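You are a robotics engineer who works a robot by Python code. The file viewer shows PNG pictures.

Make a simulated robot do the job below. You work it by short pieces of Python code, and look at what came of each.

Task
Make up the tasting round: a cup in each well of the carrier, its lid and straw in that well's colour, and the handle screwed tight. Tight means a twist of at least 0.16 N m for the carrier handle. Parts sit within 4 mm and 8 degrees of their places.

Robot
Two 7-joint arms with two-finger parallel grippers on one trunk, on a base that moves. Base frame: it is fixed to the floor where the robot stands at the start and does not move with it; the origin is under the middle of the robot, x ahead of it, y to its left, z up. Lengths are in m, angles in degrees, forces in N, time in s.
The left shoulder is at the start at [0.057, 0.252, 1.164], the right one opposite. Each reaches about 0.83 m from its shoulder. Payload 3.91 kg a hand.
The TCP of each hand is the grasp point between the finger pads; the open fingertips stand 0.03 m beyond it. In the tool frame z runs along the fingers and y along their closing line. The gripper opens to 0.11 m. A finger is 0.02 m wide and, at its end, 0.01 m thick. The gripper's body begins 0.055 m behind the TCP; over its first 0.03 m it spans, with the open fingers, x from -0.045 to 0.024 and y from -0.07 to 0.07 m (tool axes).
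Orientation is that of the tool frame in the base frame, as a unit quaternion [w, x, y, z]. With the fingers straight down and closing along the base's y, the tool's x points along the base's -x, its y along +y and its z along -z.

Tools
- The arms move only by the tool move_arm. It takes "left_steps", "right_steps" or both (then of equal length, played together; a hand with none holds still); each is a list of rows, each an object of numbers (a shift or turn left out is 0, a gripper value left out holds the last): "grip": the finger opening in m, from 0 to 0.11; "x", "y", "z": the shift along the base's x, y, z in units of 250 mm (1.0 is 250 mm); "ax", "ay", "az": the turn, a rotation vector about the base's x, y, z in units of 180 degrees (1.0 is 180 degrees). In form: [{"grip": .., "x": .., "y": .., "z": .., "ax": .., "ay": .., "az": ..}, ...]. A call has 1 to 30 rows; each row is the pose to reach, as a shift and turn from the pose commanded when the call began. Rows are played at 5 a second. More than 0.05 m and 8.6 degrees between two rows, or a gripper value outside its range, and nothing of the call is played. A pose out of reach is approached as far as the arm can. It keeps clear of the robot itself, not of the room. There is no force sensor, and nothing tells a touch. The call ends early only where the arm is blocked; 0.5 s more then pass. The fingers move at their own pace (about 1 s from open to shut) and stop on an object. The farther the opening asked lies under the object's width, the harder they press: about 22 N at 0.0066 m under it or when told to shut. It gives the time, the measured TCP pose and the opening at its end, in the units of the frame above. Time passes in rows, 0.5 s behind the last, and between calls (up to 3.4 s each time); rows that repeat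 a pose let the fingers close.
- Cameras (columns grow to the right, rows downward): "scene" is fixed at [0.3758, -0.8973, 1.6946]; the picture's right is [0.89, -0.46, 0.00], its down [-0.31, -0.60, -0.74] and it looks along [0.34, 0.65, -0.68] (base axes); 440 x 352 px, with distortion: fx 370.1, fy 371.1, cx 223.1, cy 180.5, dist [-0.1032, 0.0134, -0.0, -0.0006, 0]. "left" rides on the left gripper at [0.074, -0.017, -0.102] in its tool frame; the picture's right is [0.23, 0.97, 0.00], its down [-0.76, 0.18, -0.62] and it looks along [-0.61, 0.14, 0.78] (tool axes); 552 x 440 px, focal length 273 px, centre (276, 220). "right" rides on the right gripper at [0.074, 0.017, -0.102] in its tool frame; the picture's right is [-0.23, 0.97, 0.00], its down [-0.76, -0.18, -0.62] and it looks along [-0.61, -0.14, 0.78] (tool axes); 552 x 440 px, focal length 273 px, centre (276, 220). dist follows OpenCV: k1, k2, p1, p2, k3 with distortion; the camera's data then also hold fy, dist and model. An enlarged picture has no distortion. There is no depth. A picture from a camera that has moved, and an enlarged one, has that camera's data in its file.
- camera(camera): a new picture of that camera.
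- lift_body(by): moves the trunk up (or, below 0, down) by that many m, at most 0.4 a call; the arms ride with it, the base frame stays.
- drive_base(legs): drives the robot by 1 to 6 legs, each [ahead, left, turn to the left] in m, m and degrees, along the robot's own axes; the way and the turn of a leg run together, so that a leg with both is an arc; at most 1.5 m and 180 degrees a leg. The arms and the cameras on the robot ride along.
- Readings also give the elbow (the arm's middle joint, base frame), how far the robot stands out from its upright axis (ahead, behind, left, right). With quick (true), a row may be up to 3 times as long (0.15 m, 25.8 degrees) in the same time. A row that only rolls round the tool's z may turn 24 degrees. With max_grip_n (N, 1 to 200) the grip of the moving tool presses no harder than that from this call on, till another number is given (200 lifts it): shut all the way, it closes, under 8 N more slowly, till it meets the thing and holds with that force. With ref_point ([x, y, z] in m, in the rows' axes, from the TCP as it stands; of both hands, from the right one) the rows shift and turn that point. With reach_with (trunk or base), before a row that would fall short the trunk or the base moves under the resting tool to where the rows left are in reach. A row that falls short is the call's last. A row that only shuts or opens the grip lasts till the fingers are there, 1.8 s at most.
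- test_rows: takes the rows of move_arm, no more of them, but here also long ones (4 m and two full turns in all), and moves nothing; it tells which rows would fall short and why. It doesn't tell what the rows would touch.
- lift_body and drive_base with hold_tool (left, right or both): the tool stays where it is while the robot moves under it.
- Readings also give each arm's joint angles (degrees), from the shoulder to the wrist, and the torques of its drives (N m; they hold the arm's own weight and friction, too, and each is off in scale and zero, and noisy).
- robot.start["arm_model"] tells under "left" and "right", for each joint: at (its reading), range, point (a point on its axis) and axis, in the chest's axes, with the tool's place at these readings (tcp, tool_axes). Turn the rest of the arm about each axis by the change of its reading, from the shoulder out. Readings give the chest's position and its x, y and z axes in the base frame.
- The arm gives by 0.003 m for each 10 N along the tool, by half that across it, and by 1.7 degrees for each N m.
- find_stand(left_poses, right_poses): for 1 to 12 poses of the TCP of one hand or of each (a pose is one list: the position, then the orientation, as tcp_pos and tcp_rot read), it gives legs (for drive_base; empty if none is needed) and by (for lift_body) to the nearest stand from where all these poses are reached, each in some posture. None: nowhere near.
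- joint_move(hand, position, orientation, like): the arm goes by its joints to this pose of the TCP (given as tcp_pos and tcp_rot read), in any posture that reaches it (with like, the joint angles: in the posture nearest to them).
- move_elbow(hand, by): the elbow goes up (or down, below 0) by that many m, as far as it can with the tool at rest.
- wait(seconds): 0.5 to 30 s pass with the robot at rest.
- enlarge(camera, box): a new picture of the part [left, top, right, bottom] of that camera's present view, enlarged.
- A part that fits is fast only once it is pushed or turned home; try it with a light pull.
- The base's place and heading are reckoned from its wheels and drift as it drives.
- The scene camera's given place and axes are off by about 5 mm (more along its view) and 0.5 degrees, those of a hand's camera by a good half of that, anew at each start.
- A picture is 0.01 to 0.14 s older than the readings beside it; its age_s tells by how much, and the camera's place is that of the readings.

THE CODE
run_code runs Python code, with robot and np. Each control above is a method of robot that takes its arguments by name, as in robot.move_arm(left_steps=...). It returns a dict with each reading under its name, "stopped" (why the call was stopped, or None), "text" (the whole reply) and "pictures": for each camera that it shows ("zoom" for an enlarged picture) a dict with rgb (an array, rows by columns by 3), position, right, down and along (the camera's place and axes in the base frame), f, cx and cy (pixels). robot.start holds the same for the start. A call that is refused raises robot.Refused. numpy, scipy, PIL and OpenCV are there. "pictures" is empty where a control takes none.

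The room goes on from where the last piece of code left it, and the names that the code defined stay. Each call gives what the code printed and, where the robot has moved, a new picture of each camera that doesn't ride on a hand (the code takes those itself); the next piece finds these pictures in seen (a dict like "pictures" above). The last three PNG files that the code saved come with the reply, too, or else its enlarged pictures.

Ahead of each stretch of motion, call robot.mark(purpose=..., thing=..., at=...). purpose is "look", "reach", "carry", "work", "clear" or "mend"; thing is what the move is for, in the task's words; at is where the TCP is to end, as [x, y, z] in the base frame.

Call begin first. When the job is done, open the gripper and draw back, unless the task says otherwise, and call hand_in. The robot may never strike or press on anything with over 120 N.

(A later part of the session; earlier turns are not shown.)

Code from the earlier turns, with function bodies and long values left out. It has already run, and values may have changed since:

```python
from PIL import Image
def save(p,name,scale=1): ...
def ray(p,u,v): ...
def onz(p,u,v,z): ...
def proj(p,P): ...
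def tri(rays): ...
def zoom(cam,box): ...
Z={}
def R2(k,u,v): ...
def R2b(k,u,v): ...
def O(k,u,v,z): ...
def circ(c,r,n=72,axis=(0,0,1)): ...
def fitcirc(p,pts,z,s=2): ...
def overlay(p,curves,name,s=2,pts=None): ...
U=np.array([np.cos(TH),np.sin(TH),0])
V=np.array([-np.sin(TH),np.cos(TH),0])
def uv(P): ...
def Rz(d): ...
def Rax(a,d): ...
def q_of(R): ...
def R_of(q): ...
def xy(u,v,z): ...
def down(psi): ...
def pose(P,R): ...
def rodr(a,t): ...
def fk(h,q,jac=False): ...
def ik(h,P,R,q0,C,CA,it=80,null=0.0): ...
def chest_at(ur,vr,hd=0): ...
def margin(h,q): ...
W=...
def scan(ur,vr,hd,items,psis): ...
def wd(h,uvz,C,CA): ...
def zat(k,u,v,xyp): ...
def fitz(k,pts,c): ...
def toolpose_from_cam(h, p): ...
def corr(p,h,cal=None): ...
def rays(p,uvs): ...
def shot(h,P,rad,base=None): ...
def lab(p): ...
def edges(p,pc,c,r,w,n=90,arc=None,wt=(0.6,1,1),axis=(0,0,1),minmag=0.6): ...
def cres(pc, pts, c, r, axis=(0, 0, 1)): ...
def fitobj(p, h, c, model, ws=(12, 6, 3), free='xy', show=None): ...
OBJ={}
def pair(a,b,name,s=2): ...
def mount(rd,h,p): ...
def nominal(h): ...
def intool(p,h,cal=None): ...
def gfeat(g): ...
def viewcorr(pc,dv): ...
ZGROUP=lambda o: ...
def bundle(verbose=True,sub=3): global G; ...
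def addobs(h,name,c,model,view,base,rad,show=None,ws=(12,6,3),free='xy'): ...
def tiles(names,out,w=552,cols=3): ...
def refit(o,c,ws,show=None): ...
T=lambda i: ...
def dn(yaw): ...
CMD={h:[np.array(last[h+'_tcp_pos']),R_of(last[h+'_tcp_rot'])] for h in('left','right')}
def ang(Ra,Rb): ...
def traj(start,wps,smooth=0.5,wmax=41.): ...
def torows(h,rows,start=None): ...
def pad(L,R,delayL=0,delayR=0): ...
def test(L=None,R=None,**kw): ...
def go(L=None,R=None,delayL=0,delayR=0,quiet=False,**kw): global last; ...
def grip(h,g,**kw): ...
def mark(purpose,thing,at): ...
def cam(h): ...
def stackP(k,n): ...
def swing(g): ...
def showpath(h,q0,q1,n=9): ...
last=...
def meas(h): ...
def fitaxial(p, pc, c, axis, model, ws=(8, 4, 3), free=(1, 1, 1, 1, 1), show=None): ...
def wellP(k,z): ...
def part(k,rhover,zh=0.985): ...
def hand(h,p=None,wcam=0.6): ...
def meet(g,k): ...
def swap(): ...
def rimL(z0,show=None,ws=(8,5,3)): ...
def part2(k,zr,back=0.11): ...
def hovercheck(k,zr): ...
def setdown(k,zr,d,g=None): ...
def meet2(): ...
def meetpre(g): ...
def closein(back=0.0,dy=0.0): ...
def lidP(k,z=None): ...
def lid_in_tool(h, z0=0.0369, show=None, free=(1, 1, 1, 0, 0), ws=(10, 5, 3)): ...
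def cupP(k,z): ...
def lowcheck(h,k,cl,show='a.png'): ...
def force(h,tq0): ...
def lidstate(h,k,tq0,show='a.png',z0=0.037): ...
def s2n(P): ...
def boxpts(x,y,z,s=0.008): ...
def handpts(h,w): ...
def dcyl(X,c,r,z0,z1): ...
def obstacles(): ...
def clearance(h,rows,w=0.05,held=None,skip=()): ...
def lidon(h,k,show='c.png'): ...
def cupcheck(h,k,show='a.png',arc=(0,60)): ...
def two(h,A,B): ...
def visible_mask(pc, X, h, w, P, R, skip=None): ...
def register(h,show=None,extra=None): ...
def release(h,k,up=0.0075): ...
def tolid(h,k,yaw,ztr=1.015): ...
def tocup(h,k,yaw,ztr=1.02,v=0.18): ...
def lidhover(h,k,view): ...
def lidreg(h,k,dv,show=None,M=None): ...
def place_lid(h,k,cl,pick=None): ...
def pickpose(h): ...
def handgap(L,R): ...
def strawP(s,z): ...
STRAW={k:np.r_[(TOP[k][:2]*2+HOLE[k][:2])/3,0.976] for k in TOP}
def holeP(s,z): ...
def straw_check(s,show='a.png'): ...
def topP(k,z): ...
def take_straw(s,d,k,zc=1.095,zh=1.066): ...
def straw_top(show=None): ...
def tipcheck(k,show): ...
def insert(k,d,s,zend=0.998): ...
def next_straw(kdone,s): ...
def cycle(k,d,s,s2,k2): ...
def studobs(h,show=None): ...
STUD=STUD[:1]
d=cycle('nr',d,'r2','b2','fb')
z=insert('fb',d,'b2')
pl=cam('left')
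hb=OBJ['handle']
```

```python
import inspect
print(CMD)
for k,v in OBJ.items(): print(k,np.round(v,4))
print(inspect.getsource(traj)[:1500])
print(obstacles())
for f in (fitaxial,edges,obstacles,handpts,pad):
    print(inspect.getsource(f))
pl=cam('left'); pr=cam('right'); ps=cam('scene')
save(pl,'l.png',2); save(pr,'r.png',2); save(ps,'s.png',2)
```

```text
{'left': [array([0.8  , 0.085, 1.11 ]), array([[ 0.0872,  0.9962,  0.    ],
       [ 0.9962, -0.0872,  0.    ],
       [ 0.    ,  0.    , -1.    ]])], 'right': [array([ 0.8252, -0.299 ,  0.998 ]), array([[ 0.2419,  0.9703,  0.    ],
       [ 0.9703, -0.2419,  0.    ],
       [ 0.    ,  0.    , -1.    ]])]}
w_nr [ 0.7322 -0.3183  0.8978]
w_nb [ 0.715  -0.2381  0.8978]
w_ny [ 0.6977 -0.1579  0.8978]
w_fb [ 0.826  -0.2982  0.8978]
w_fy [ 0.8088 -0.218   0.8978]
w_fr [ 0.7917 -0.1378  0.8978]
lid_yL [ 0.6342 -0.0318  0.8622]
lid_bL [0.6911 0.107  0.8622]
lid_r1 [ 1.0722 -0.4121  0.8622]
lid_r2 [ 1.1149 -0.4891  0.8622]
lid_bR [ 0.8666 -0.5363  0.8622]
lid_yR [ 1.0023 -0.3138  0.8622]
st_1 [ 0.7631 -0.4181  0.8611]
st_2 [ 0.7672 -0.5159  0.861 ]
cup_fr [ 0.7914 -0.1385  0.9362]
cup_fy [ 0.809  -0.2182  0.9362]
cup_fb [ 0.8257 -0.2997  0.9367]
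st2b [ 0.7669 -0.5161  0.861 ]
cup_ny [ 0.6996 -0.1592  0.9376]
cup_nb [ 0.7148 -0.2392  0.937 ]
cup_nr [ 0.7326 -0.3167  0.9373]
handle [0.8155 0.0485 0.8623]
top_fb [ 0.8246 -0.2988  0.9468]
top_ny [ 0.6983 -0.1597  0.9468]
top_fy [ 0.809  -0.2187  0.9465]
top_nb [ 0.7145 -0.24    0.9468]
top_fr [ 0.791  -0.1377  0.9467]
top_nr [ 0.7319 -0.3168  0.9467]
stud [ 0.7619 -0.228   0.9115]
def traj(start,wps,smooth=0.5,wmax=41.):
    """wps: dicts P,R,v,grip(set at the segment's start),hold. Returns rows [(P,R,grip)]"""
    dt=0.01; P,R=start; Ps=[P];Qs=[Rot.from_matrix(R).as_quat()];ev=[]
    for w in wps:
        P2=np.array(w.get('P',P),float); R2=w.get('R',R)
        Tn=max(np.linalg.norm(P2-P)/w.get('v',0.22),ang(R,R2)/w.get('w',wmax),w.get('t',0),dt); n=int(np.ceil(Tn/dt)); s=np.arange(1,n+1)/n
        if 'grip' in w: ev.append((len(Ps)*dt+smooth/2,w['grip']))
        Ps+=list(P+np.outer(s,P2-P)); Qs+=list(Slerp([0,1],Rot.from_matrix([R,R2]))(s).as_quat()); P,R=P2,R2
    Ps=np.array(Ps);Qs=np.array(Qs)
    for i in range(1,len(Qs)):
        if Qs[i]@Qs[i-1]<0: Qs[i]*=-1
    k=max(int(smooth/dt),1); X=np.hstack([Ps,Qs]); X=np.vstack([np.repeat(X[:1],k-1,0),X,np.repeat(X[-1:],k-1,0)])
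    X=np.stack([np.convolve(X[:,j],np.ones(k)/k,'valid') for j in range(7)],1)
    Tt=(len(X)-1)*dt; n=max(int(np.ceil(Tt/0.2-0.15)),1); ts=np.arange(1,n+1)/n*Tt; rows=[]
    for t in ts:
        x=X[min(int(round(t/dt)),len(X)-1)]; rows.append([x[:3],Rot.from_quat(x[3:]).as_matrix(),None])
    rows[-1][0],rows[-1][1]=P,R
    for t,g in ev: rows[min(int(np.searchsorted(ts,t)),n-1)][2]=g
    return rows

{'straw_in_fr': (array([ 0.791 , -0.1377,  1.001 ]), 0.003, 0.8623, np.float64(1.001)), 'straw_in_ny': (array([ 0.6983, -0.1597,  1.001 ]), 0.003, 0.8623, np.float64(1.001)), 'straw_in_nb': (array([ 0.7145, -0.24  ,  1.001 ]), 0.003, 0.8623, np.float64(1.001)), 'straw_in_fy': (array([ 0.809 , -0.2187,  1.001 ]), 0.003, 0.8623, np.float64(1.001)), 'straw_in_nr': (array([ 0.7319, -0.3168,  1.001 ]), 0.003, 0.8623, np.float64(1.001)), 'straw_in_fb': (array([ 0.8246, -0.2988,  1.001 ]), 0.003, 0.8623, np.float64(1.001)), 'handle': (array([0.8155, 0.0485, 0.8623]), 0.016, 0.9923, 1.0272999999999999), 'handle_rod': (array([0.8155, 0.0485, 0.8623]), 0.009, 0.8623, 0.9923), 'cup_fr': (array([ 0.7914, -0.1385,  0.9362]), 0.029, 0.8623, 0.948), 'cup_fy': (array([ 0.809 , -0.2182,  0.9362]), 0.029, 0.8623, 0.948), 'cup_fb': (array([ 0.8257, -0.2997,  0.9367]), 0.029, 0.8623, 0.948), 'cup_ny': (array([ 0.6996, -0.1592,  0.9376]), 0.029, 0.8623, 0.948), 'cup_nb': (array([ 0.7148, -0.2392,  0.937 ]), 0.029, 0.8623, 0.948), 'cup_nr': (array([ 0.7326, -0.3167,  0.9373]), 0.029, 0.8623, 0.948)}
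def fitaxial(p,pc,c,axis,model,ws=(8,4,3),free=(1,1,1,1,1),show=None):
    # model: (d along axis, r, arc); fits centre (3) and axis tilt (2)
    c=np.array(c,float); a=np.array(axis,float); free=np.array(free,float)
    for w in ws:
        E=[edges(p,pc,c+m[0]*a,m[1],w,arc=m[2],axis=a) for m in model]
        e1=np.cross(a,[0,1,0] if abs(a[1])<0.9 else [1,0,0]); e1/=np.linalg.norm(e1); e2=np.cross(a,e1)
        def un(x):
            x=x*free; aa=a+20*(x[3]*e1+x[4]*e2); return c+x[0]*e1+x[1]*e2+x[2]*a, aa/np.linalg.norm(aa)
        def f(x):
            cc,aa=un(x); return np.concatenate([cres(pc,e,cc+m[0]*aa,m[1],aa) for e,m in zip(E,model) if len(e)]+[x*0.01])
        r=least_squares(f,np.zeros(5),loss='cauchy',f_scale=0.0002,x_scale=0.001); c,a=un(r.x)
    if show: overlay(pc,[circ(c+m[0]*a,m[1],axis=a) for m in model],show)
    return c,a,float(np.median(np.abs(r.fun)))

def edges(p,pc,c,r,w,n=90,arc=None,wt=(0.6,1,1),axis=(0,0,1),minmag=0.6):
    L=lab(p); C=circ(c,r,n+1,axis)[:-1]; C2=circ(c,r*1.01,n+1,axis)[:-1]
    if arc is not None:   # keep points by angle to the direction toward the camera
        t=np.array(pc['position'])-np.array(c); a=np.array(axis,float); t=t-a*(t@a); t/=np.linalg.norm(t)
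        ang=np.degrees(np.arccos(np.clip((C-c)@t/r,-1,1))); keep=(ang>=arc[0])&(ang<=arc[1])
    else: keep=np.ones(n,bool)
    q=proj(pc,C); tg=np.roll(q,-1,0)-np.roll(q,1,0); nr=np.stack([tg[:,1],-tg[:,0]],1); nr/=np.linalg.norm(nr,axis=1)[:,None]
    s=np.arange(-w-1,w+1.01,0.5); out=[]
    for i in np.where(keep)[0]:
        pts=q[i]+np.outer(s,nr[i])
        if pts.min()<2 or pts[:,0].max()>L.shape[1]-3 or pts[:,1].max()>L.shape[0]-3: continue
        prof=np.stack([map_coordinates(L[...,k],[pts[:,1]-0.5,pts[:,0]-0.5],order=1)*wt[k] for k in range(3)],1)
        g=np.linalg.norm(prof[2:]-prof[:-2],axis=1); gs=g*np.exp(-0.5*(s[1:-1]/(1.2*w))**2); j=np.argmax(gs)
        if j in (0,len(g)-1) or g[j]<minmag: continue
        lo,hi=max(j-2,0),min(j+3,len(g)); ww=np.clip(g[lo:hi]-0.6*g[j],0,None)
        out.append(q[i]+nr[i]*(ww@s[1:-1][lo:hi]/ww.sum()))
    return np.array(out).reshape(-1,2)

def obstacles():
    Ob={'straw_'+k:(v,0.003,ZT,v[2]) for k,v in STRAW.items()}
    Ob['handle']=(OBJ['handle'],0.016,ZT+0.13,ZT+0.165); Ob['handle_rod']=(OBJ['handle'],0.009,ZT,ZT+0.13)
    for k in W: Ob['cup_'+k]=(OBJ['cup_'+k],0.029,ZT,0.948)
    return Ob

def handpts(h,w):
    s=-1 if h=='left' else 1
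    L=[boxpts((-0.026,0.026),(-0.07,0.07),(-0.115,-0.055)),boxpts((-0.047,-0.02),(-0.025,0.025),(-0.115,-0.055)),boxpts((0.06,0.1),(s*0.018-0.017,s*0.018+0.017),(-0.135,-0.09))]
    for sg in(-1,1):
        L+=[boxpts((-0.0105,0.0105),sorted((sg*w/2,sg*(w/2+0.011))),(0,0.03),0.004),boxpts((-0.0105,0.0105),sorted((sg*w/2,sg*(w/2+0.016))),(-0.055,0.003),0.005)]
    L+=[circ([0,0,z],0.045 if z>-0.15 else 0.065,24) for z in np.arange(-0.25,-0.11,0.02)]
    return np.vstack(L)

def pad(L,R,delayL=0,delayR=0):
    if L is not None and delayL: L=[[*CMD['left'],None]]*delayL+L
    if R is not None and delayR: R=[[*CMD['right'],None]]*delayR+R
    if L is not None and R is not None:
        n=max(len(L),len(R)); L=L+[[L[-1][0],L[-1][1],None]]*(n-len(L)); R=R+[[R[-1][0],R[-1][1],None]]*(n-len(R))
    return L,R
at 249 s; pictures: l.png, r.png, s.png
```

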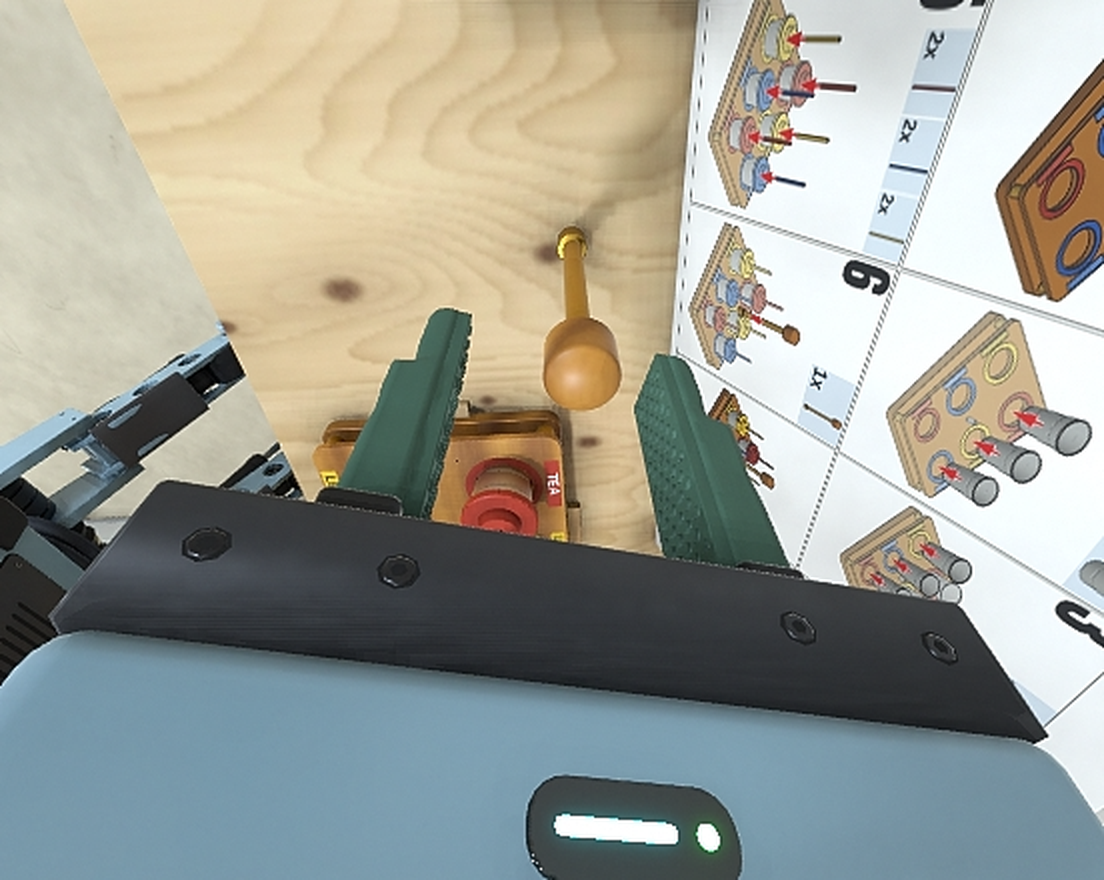

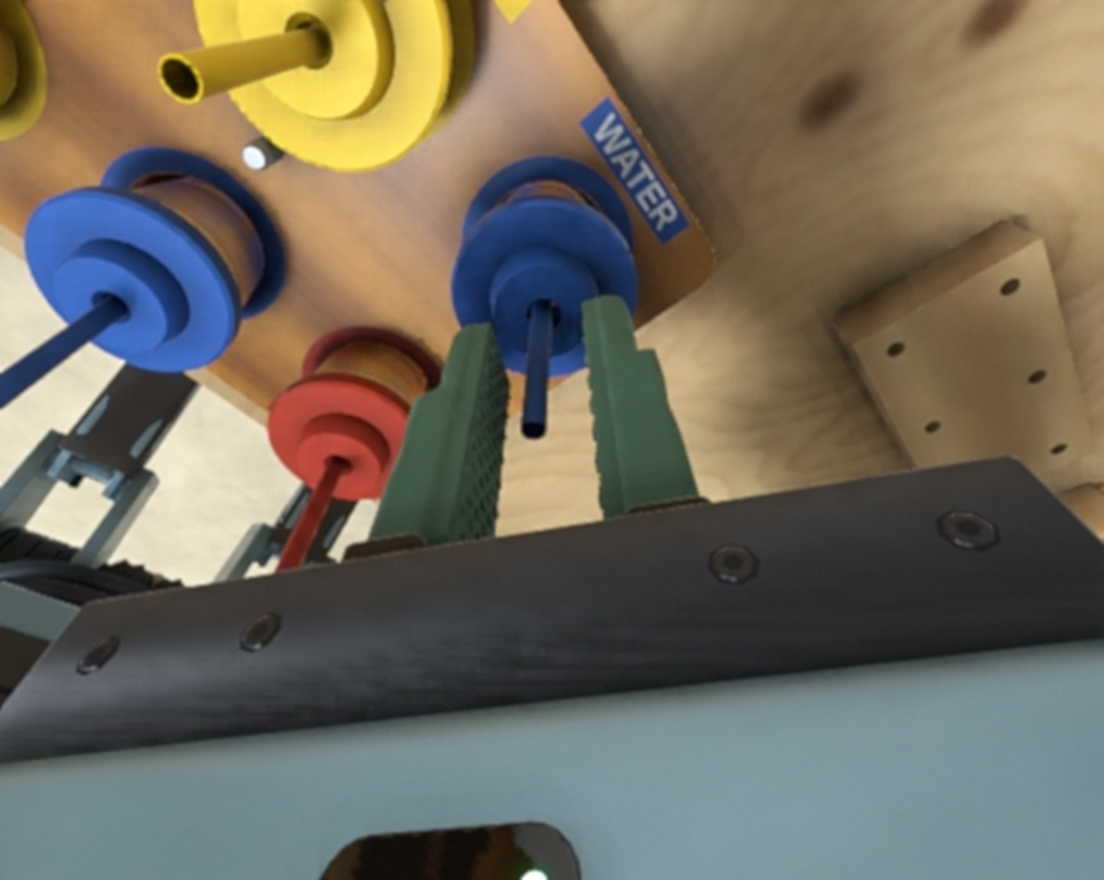

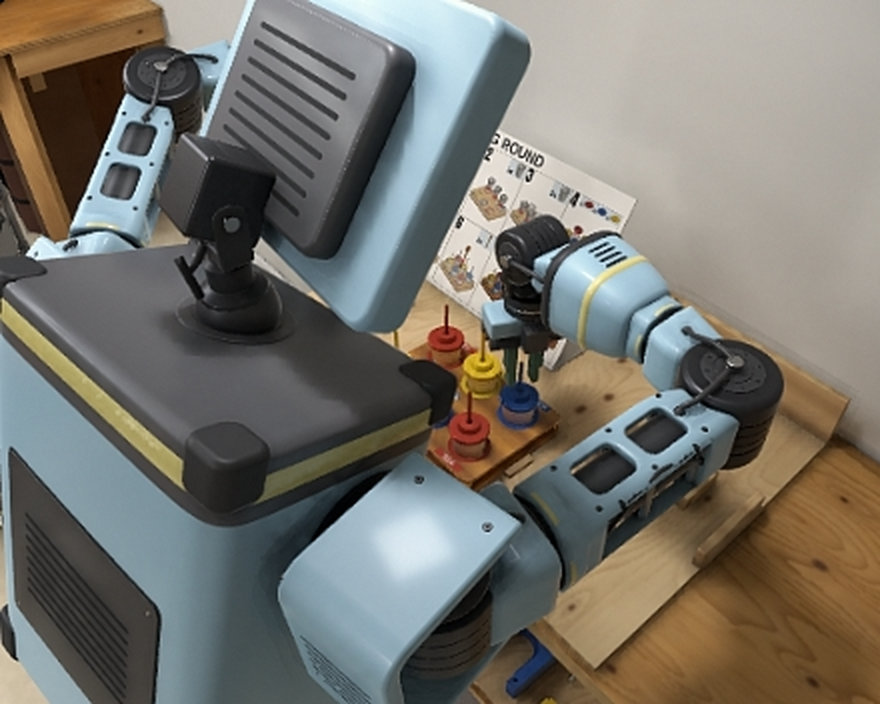

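```python
S=OBJ['stud']; Hn=OBJ['handle']
for tilt,d,z in((65,0.22,1.03),(55,0.22,1.03),(60,0.24,1.02)):
    RO=Rax(U,tilt)@dn(-104); PO=np.r_[(S-d*V)[:2],z]
    t,Rm=nominal('right'); cp=PO+RO@t; Rc=RO@Rm
    d_=S-cp; print(tilt,'cam',cp.round(3),'U-off',((cp-S)@U).round(3),'V-off',((cp-S)@V).round(3),'dist',np.linalg.norm(d_).round(3),'px',(276+273*(d_@Rc[:,0])/(d_@Rc[:,2])).round(),(220+273*(d_@Rc[:,1])/(d_@Rc[:,2])).round())
    P0=CMD['right'][0]
    Rr=traj(CMD['right'],[dict(P=np.r_[P0[:2],1.06],v=0.15),dict(P=PO+[0,0,0.0],R=RO,v=0.2)])
    test(R=Rr); clearance('right',Rr[3:],0.022)
print(last['left_joint angles'])
for yaw in(265,280,290):
    Lr=traj(CMD['left'],[dict(P=np.r_[Hn[:2],1.085],R=dn(yaw),v=0.12),dict(P=np.r_[Hn[:2],1.03],v=0.1)])
    test(L=Lr); clearance('left',Lr,0.05,skip=('handle',))
```

```text
65 cam [ 0.872 -0.498  1.126] U-off 0.048 V-off -0.288 dist 0.362 px 284.0 94.0
13 rows; every row is in reach
right clearance mm [('straw_in_fb', 25, 0), ('straw_in_nr', 66, 2), ('cup_fb', 70, 2)]
55 cam [ 0.869 -0.481  1.136] U-off 0.048 V-off -0.27 dist 0.355 px 259.0 63.0
12 rows; every row is in reach
right clearance mm [('straw_in_fb', 24, 0), ('straw_in_nr', 67, 1), ('cup_fb', 71, 2)]
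60 cam [ 0.875 -0.51   1.121] U-off 0.048 V-off -0.3 dist 0.369 px 262.0 63.0
12 rows; every row is in reach
right clearance mm [('straw_in_fb', 25, 0), ('straw_in_nr', 67, 1), ('cup_fb', 70, 2)]
[142.9, 36.9, -124.0, 71.0, -62.4, 85.5, 89.2]
8 rows; every row is in reach
left clearance mm [('handle_rod', 17, 7), ('card', 96, 7), ('cup_fr', 158, 7)]
8 rows; every row is in reach
left clearance mm [('handle_rod', 17, 7), ('card', 97, 7), ('cup_fr', 150, 7)]
9 rows; every row is in reach
left clearance mm [('handle_rod', 17, 8), ('card', 97, 8), ('cup_fr', 145, 8)]
at 249 s; pictures: scene
```

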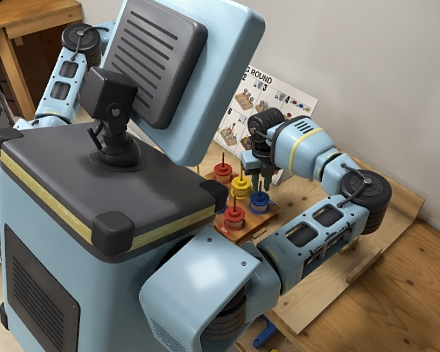

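```python
RO=Rax(U,65)@dn(-104); PO=np.r_[(S-0.22*V-0.03*U)[:2],1.03]
P0=CMD['right'][0]
Rr=traj(CMD['right'],[dict(P=np.r_[P0[:2],1.065],v=0.13),dict(P=PO,R=RO,v=0.2)])
RH=dn(283)
Lr=traj(CMD['left'],[dict(P=np.r_[Hn[:2],1.08],R=RH,v=0.1),dict(P=np.r_[Hn[:2],1.02],v=0.07)])
Lp,Rp=pad(Lr,Rr,delayL=max(len(Rr)-len(Lr),0))
r=test(Lp,Rp); c1=clearance('right',Rr[2:],0.022); c2=clearance('left',Lr,0.05,skip=('handle',)); handgap(Lp,Rp)
for P,R,_ in Rr[:6]: print(P.round(4), round(ang(R,dn(-104)),1))
for P,R,_ in Lr: print(P.round(4), round(ang(R,RH),1))
assert 'every row' in r['text'] and c1>0.005 and c2>0.005
mark('reach','handle',np.r_[Hn[:2],1.02])
go(Lp,Rp)
pl=cam('left'); pr=cam('right'); save(pl,'l.png',2); save(pr,'r.png',2)
```

```text
13 rows; every row is in reach
right clearance mm [('straw_in_fb', 13, 0), ('straw_in_nr', 60, 4), ('straw_in_fy', 63, 0)]
left clearance mm [('handle_rod', 16, 9), ('card', 92, 9), ('cup_fr', 145, 9)]
hand gap mm 241 row 2
[ 0.8252 -0.299   1.0034] 0.0
[ 0.8252 -0.299   1.0191] 0.0
[ 0.825  -0.2997  1.0427] 0.3
[ 0.823  -0.3066  1.0573] 3.3
[ 0.8187 -0.3212  1.0598] 9.6
[ 0.8131 -0.3401  1.0554] 17.8
[0.8012 0.0822 1.1077] 16.6
[0.8044 0.0747 1.1016] 12.9
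[0.8097 0.0623 1.0911] 6.8
[0.8135 0.0532 1.0797] 2.3
[0.8154 0.0489 1.0677] 0.2
[0.8155 0.0485 1.0545] 0.0
[0.8155 0.0485 1.0413] 0.0
[0.8155 0.0485 1.0298] 0.0
[0.8155 0.0485 1.0227] 0.0
[0.8155 0.0485 1.02  ] 0.0
l t=251.9 n 13 [0.8132, 0.0494, 1.0199] err mm [-2.3  0.9 -0.1] deg [-0.   0.2  0.1] w 0.0495 q [ 135   35 -124   76  -66   76  114] chest z 1.1854
r t=251.9 n 13 [0.7825, -0.4483, 1.0292] err mm [ 1.5  0.9 -0.8] deg [0.2 0.  0. ] w 0.0224 q [ 80  77 -69 132 -54  34 -28] chest z 1.1854
at 252 s; pictures: scene, l.png, r.png
```

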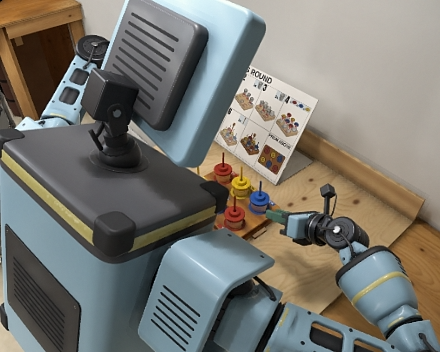

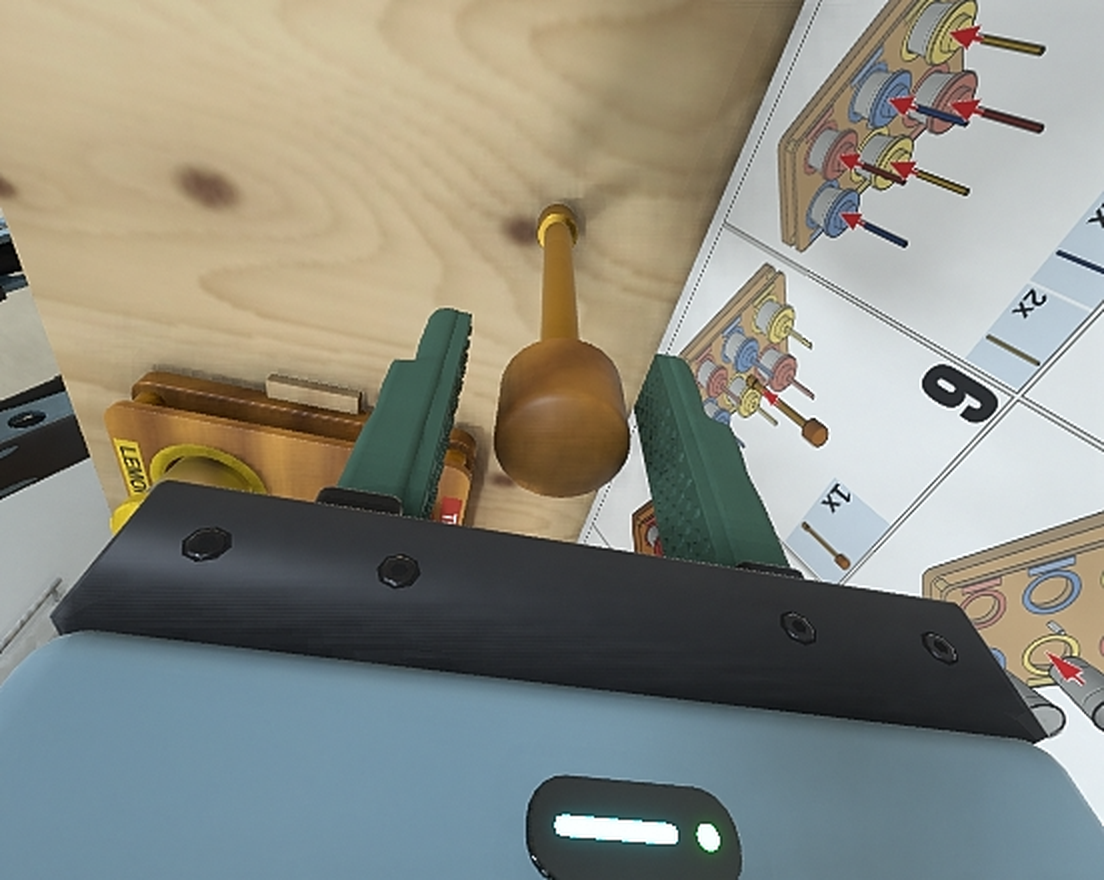

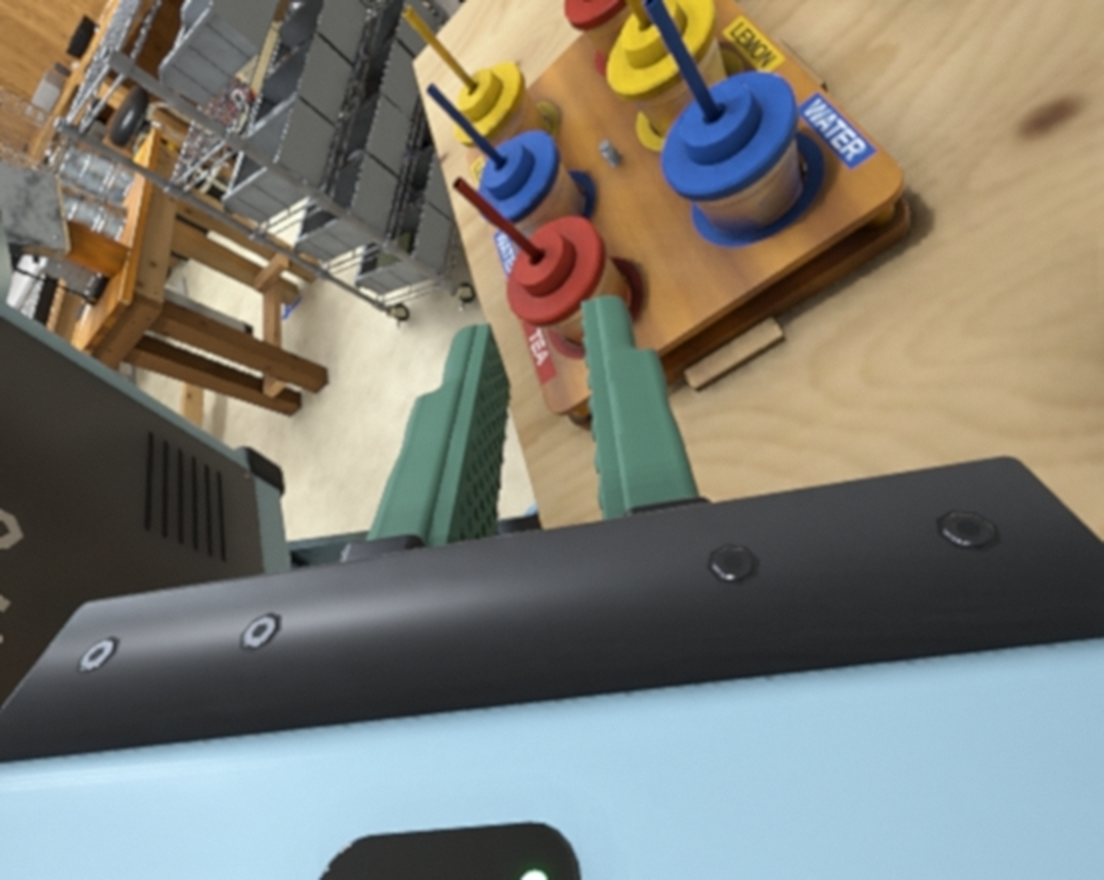

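```python
P,R,_=hand('left',pl,1.0); print(P, meas('left')[0])
pz=shot('left',Hn+[0,0,0.008],0.015,pl); pzc=corr(pz,'left')
c,a,e=fitaxial(pz,pzc,Hn,[0,0,1],[(0,0.009,(0,80)),(0.015,0.009,(0,110))],ws=(12,6,3),free=(1,1,0,0,0),show='a.png'); print(c,e, 'in tool',R.T@(c-P))
pk=shot('left',Hn+[0,0,0.15],0.03,pl); pkc=corr(pk,'left')
overlay(pkc,[circ(c+[0,0,dz],r) for dz,r in((0.139,0.016),(0.163,0.016),(0.135,0.0055))],'b.png')
pzr=shot('right',S,0.025,pr); save(pzr,'c.png',2)
```

```text
[0.8136 0.0492 1.0201] [0.8132 0.0494 1.0199]
[0.8142 0.0486 0.8623] 1.989066378261021e-05 in tool [-0.0008  0.0011  0.1578]
at 252 s; pictures: a.png, b.png, c.png
```

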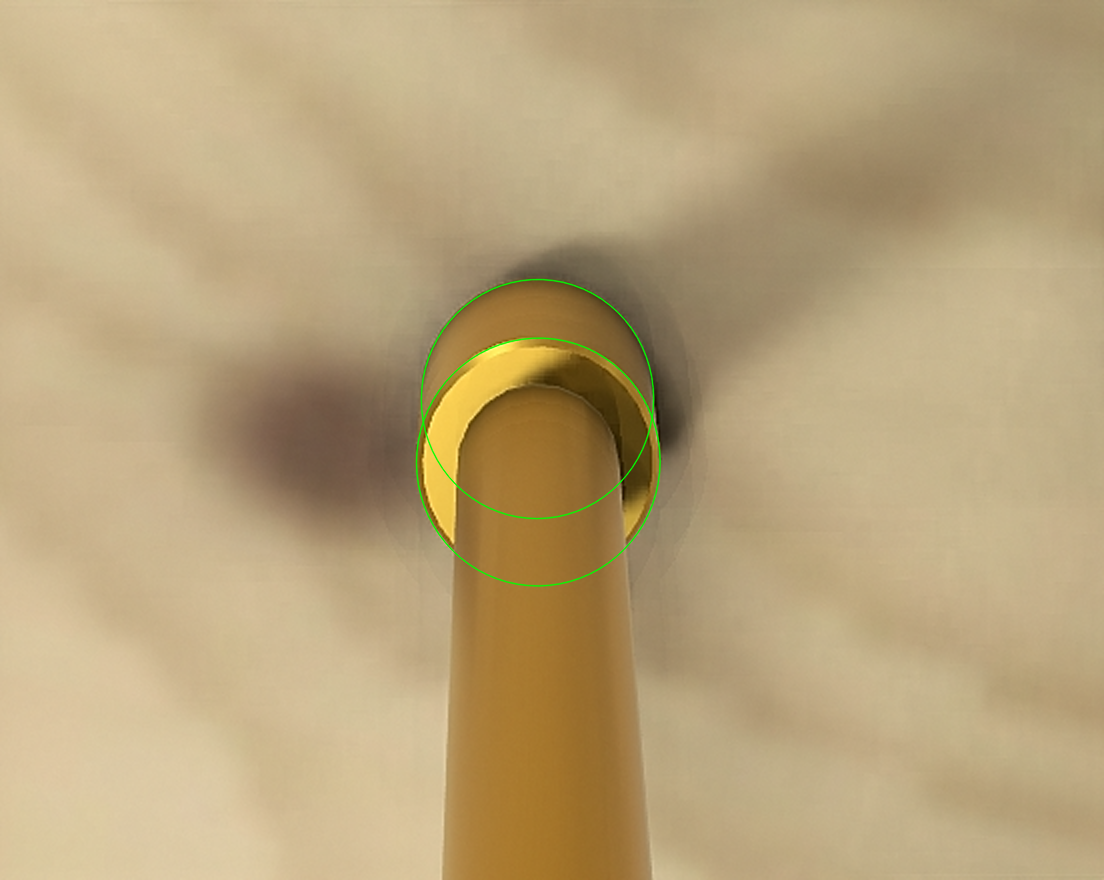

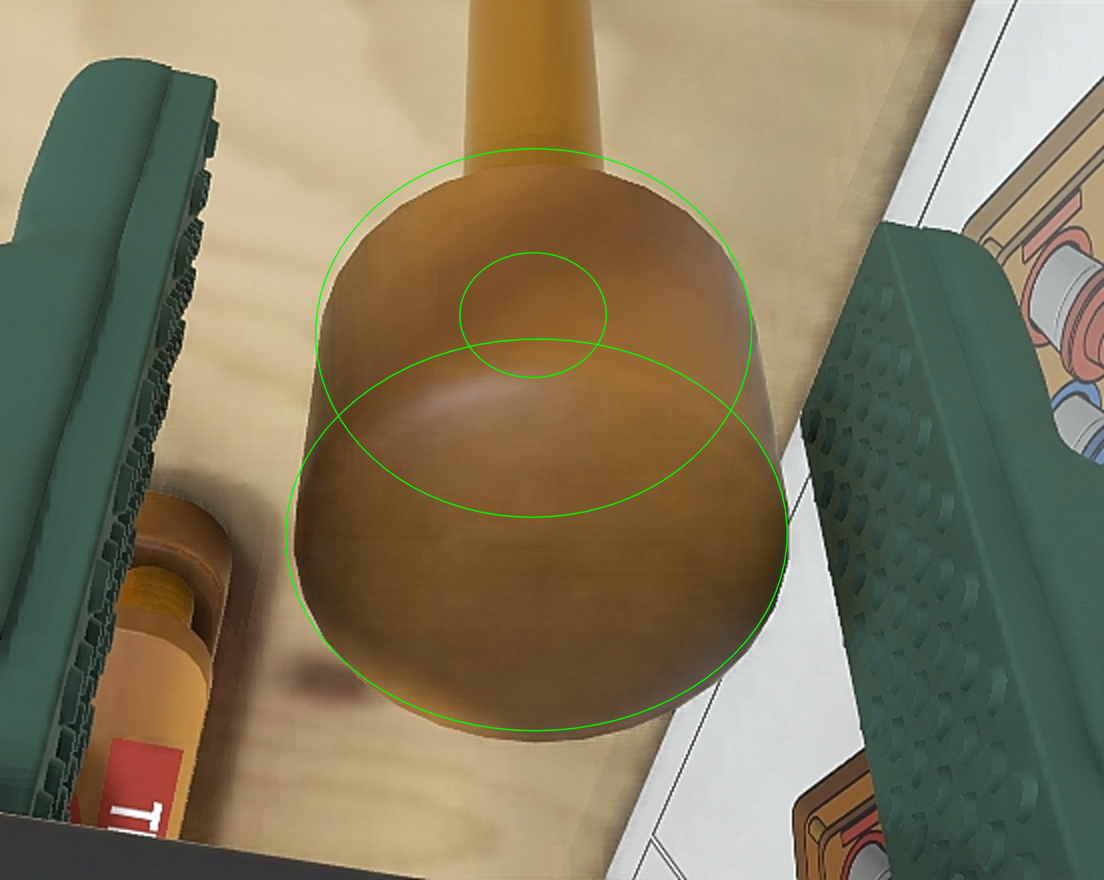

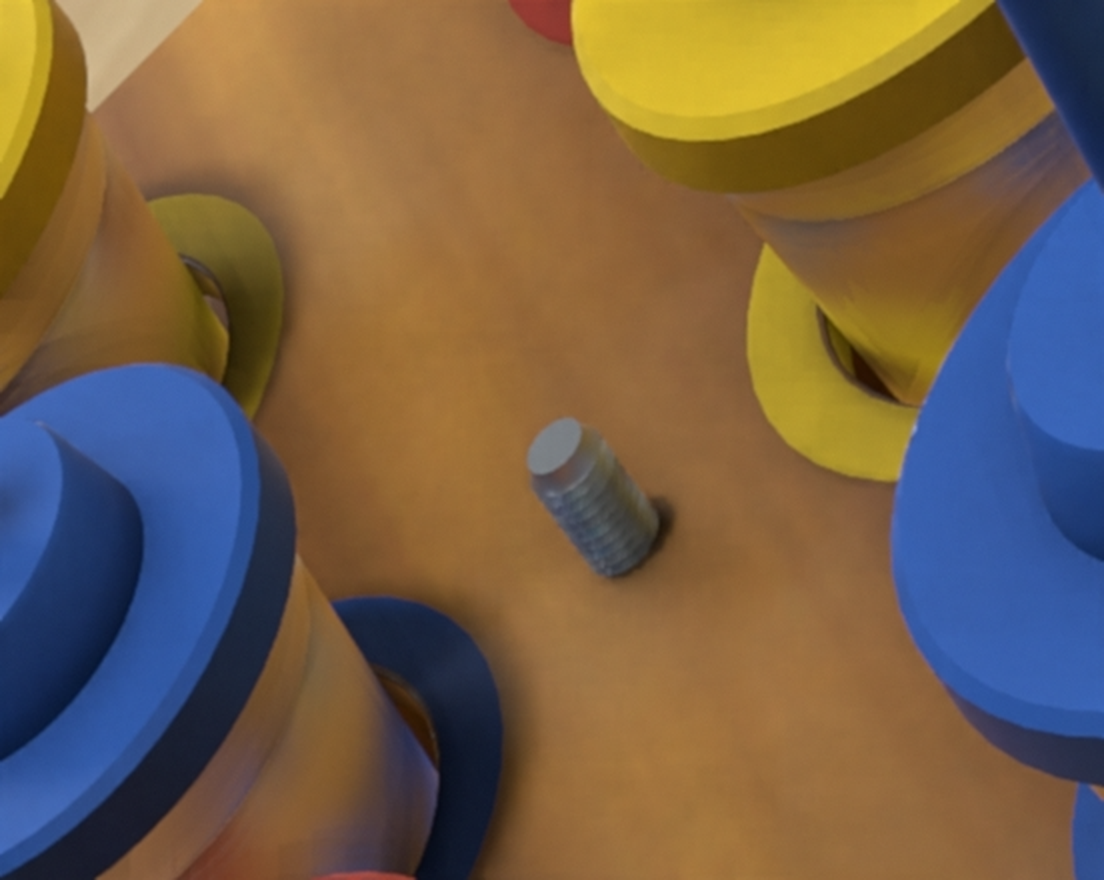

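```python
HZ0=P[2]; tq_empty=np.array(last['left_joint torques'])
mark('reach','handle',CMD['left'][0])
grip('left',0.0,max_grip_n=12)
print(last['left_joint torques'],tq_empty)
pl=cam('left'); P,R,_=hand('left',pl,1.0); print(P)
pz=shot('left',Hn+[0,0,0.008],0.015,pl); pzc=corr(pz,'left')
c,a,e=fitaxial(pz,pzc,c,[0,0,1],[(0,0.009,(0,80)),(0.015,0.009,(0,110))],ws=(12,6,3),free=(1,1,0,0,0),show='a.png'); print(c,e, 'in tool',R.T@(c-P))
save(pl,'l.png',2)
```

```text
l t=253.2 n 1 [0.8131, 0.0494, 1.02] err mm [-2.4  0.9  0. ] deg [-0.   0.2  0.1] w 0.0314 q [ 135   35 -124   76  -66   76  114] chest z 1.1854
[21.64, -2.21, 7.56, -2.62, 0.69, 0.37, 0.35] [21.86 -1.85  7.49 -2.31  0.66  0.33  0.35]
[0.8135 0.0493 1.0201]
[0.8141 0.0486 0.8623] 2.2667600431502086e-05 in tool [-0.0008  0.0011  0.1578]
at 253 s; pictures: scene, a.png, l.png
```

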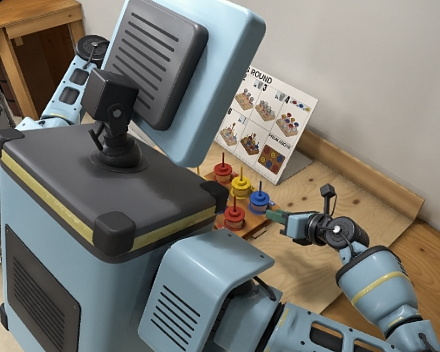

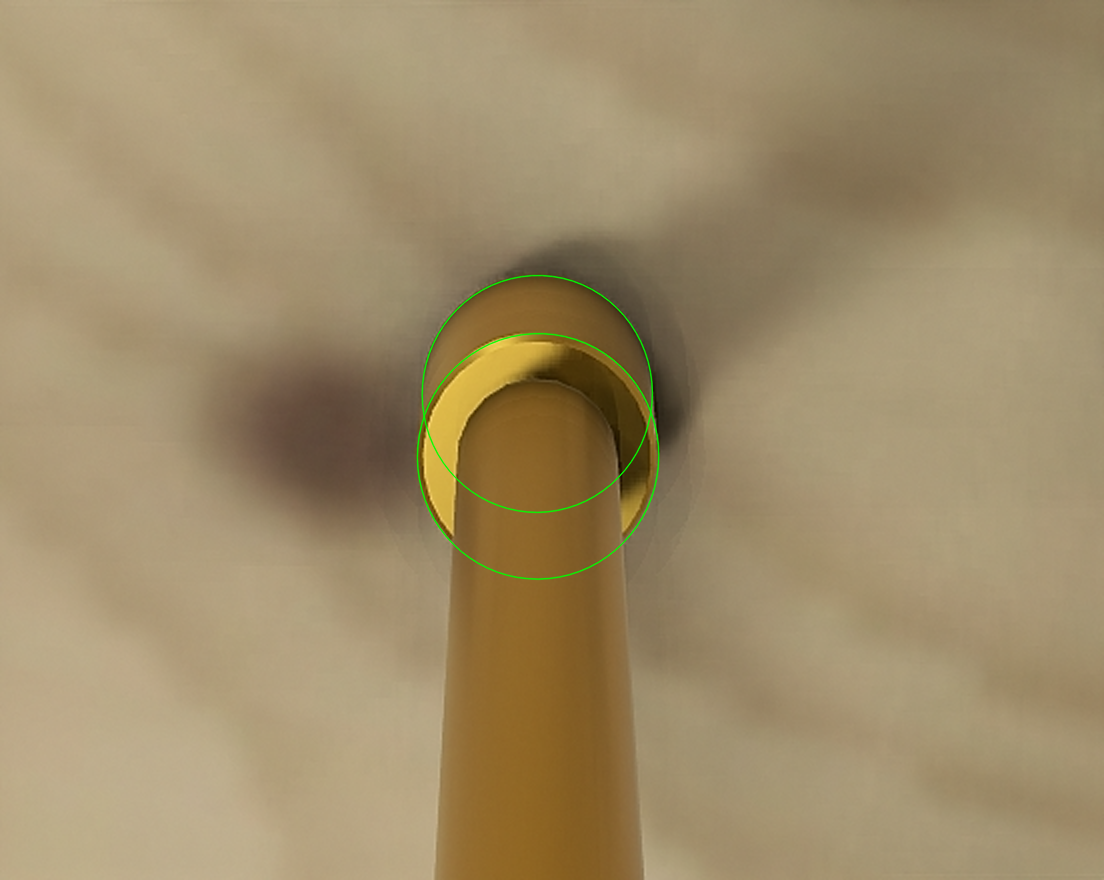

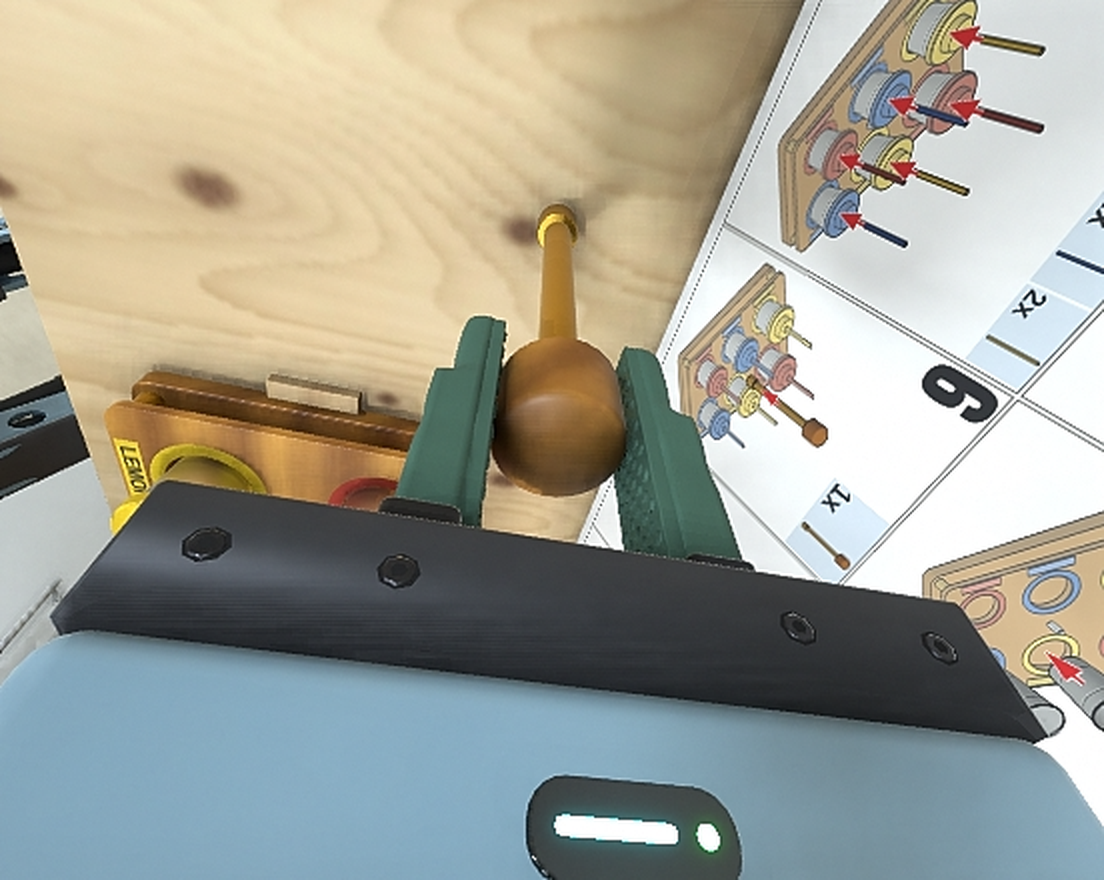

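```python
HL=0.1578
held=np.vstack([circ([0,0,z],0.009,16) for z in np.arange(0.02,HL+0.001,0.006)]+[circ([0,0,HL],0.009,16)])
P0=CMD['left'][0]
def SP(u,v,ztip): return np.r_[(S+u*U+v*V)[:2],ztip+HL]
Lr=traj(CMD['left'],[dict(P=P0+[0,0,0.03],v=0.12),dict(P=SP(0.01,0.15,0.965),v=0.2),dict(P=SP(0,0.03,0.965),v=0.18),dict(P=SP(0,0,0.945),v=0.1),dict(P=SP(0,0,0.920),v=0.06)])
r=test(L=Lr); c2=clearance('left',Lr,0.032,held=held,skip=('handle','handle_rod')); handgap(Lr,[[*CMD['right'],None]])
for P,R,_ in Lr: print(np.round([(P-S)@U,(P-S)@V,P[2]-HL],4))
assert 'every row' in r['text'] and c2>0.007
mark('carry','handle',Lr[-1][0])
go(L=Lr)
pl=cam('left'); pr=cam('right'); save(pl,'l.png',2)
pz=shot('left',S+[0,0,0.004],0.018,pl); save(pz,'a.png',2)
pzr=shot('right',S+[0,0,0.004],0.025,pr); save(pzr,'c.png',2)
```

```text
16 rows; every row is in reach
left clearance mm [('cup_fy', 10, 15), ('cup_nb', 10, 13), ('cup_fr', 17, 8)]
hand gap mm 173 row 15
[0.1131 0.2579 0.8666]
[0.1112 0.2559 0.8789]
[0.1009 0.2452 0.8969]
[0.0818 0.2251 0.9143]
[0.0585 0.2007 0.9308]
[0.0354 0.1762 0.9471]
[0.0178 0.1491 0.9589]
[0.008  0.1184 0.9645]
[0.0044 0.0828 0.965 ]
[0.0019 0.0509 0.9639]
[0.0004 0.0258 0.9589]
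[-0.      0.0096  0.95  ]
[0.     0.0019 0.9392]
[-0.     -0.      0.9288]
[-0.     -0.      0.9223]
[0.   0.   0.92]
l t=256.8 n 16 [0.7617, -0.2264, 1.0769] err mm [-0.2  1.6 -0.9] deg [-0.1  0.1  0.1] w 0.0313 q [ 147   17 -115  102  -60   72  155] chest z 1.1851
at 257 s; pictures: scene, l.png, a.png, c.png
```

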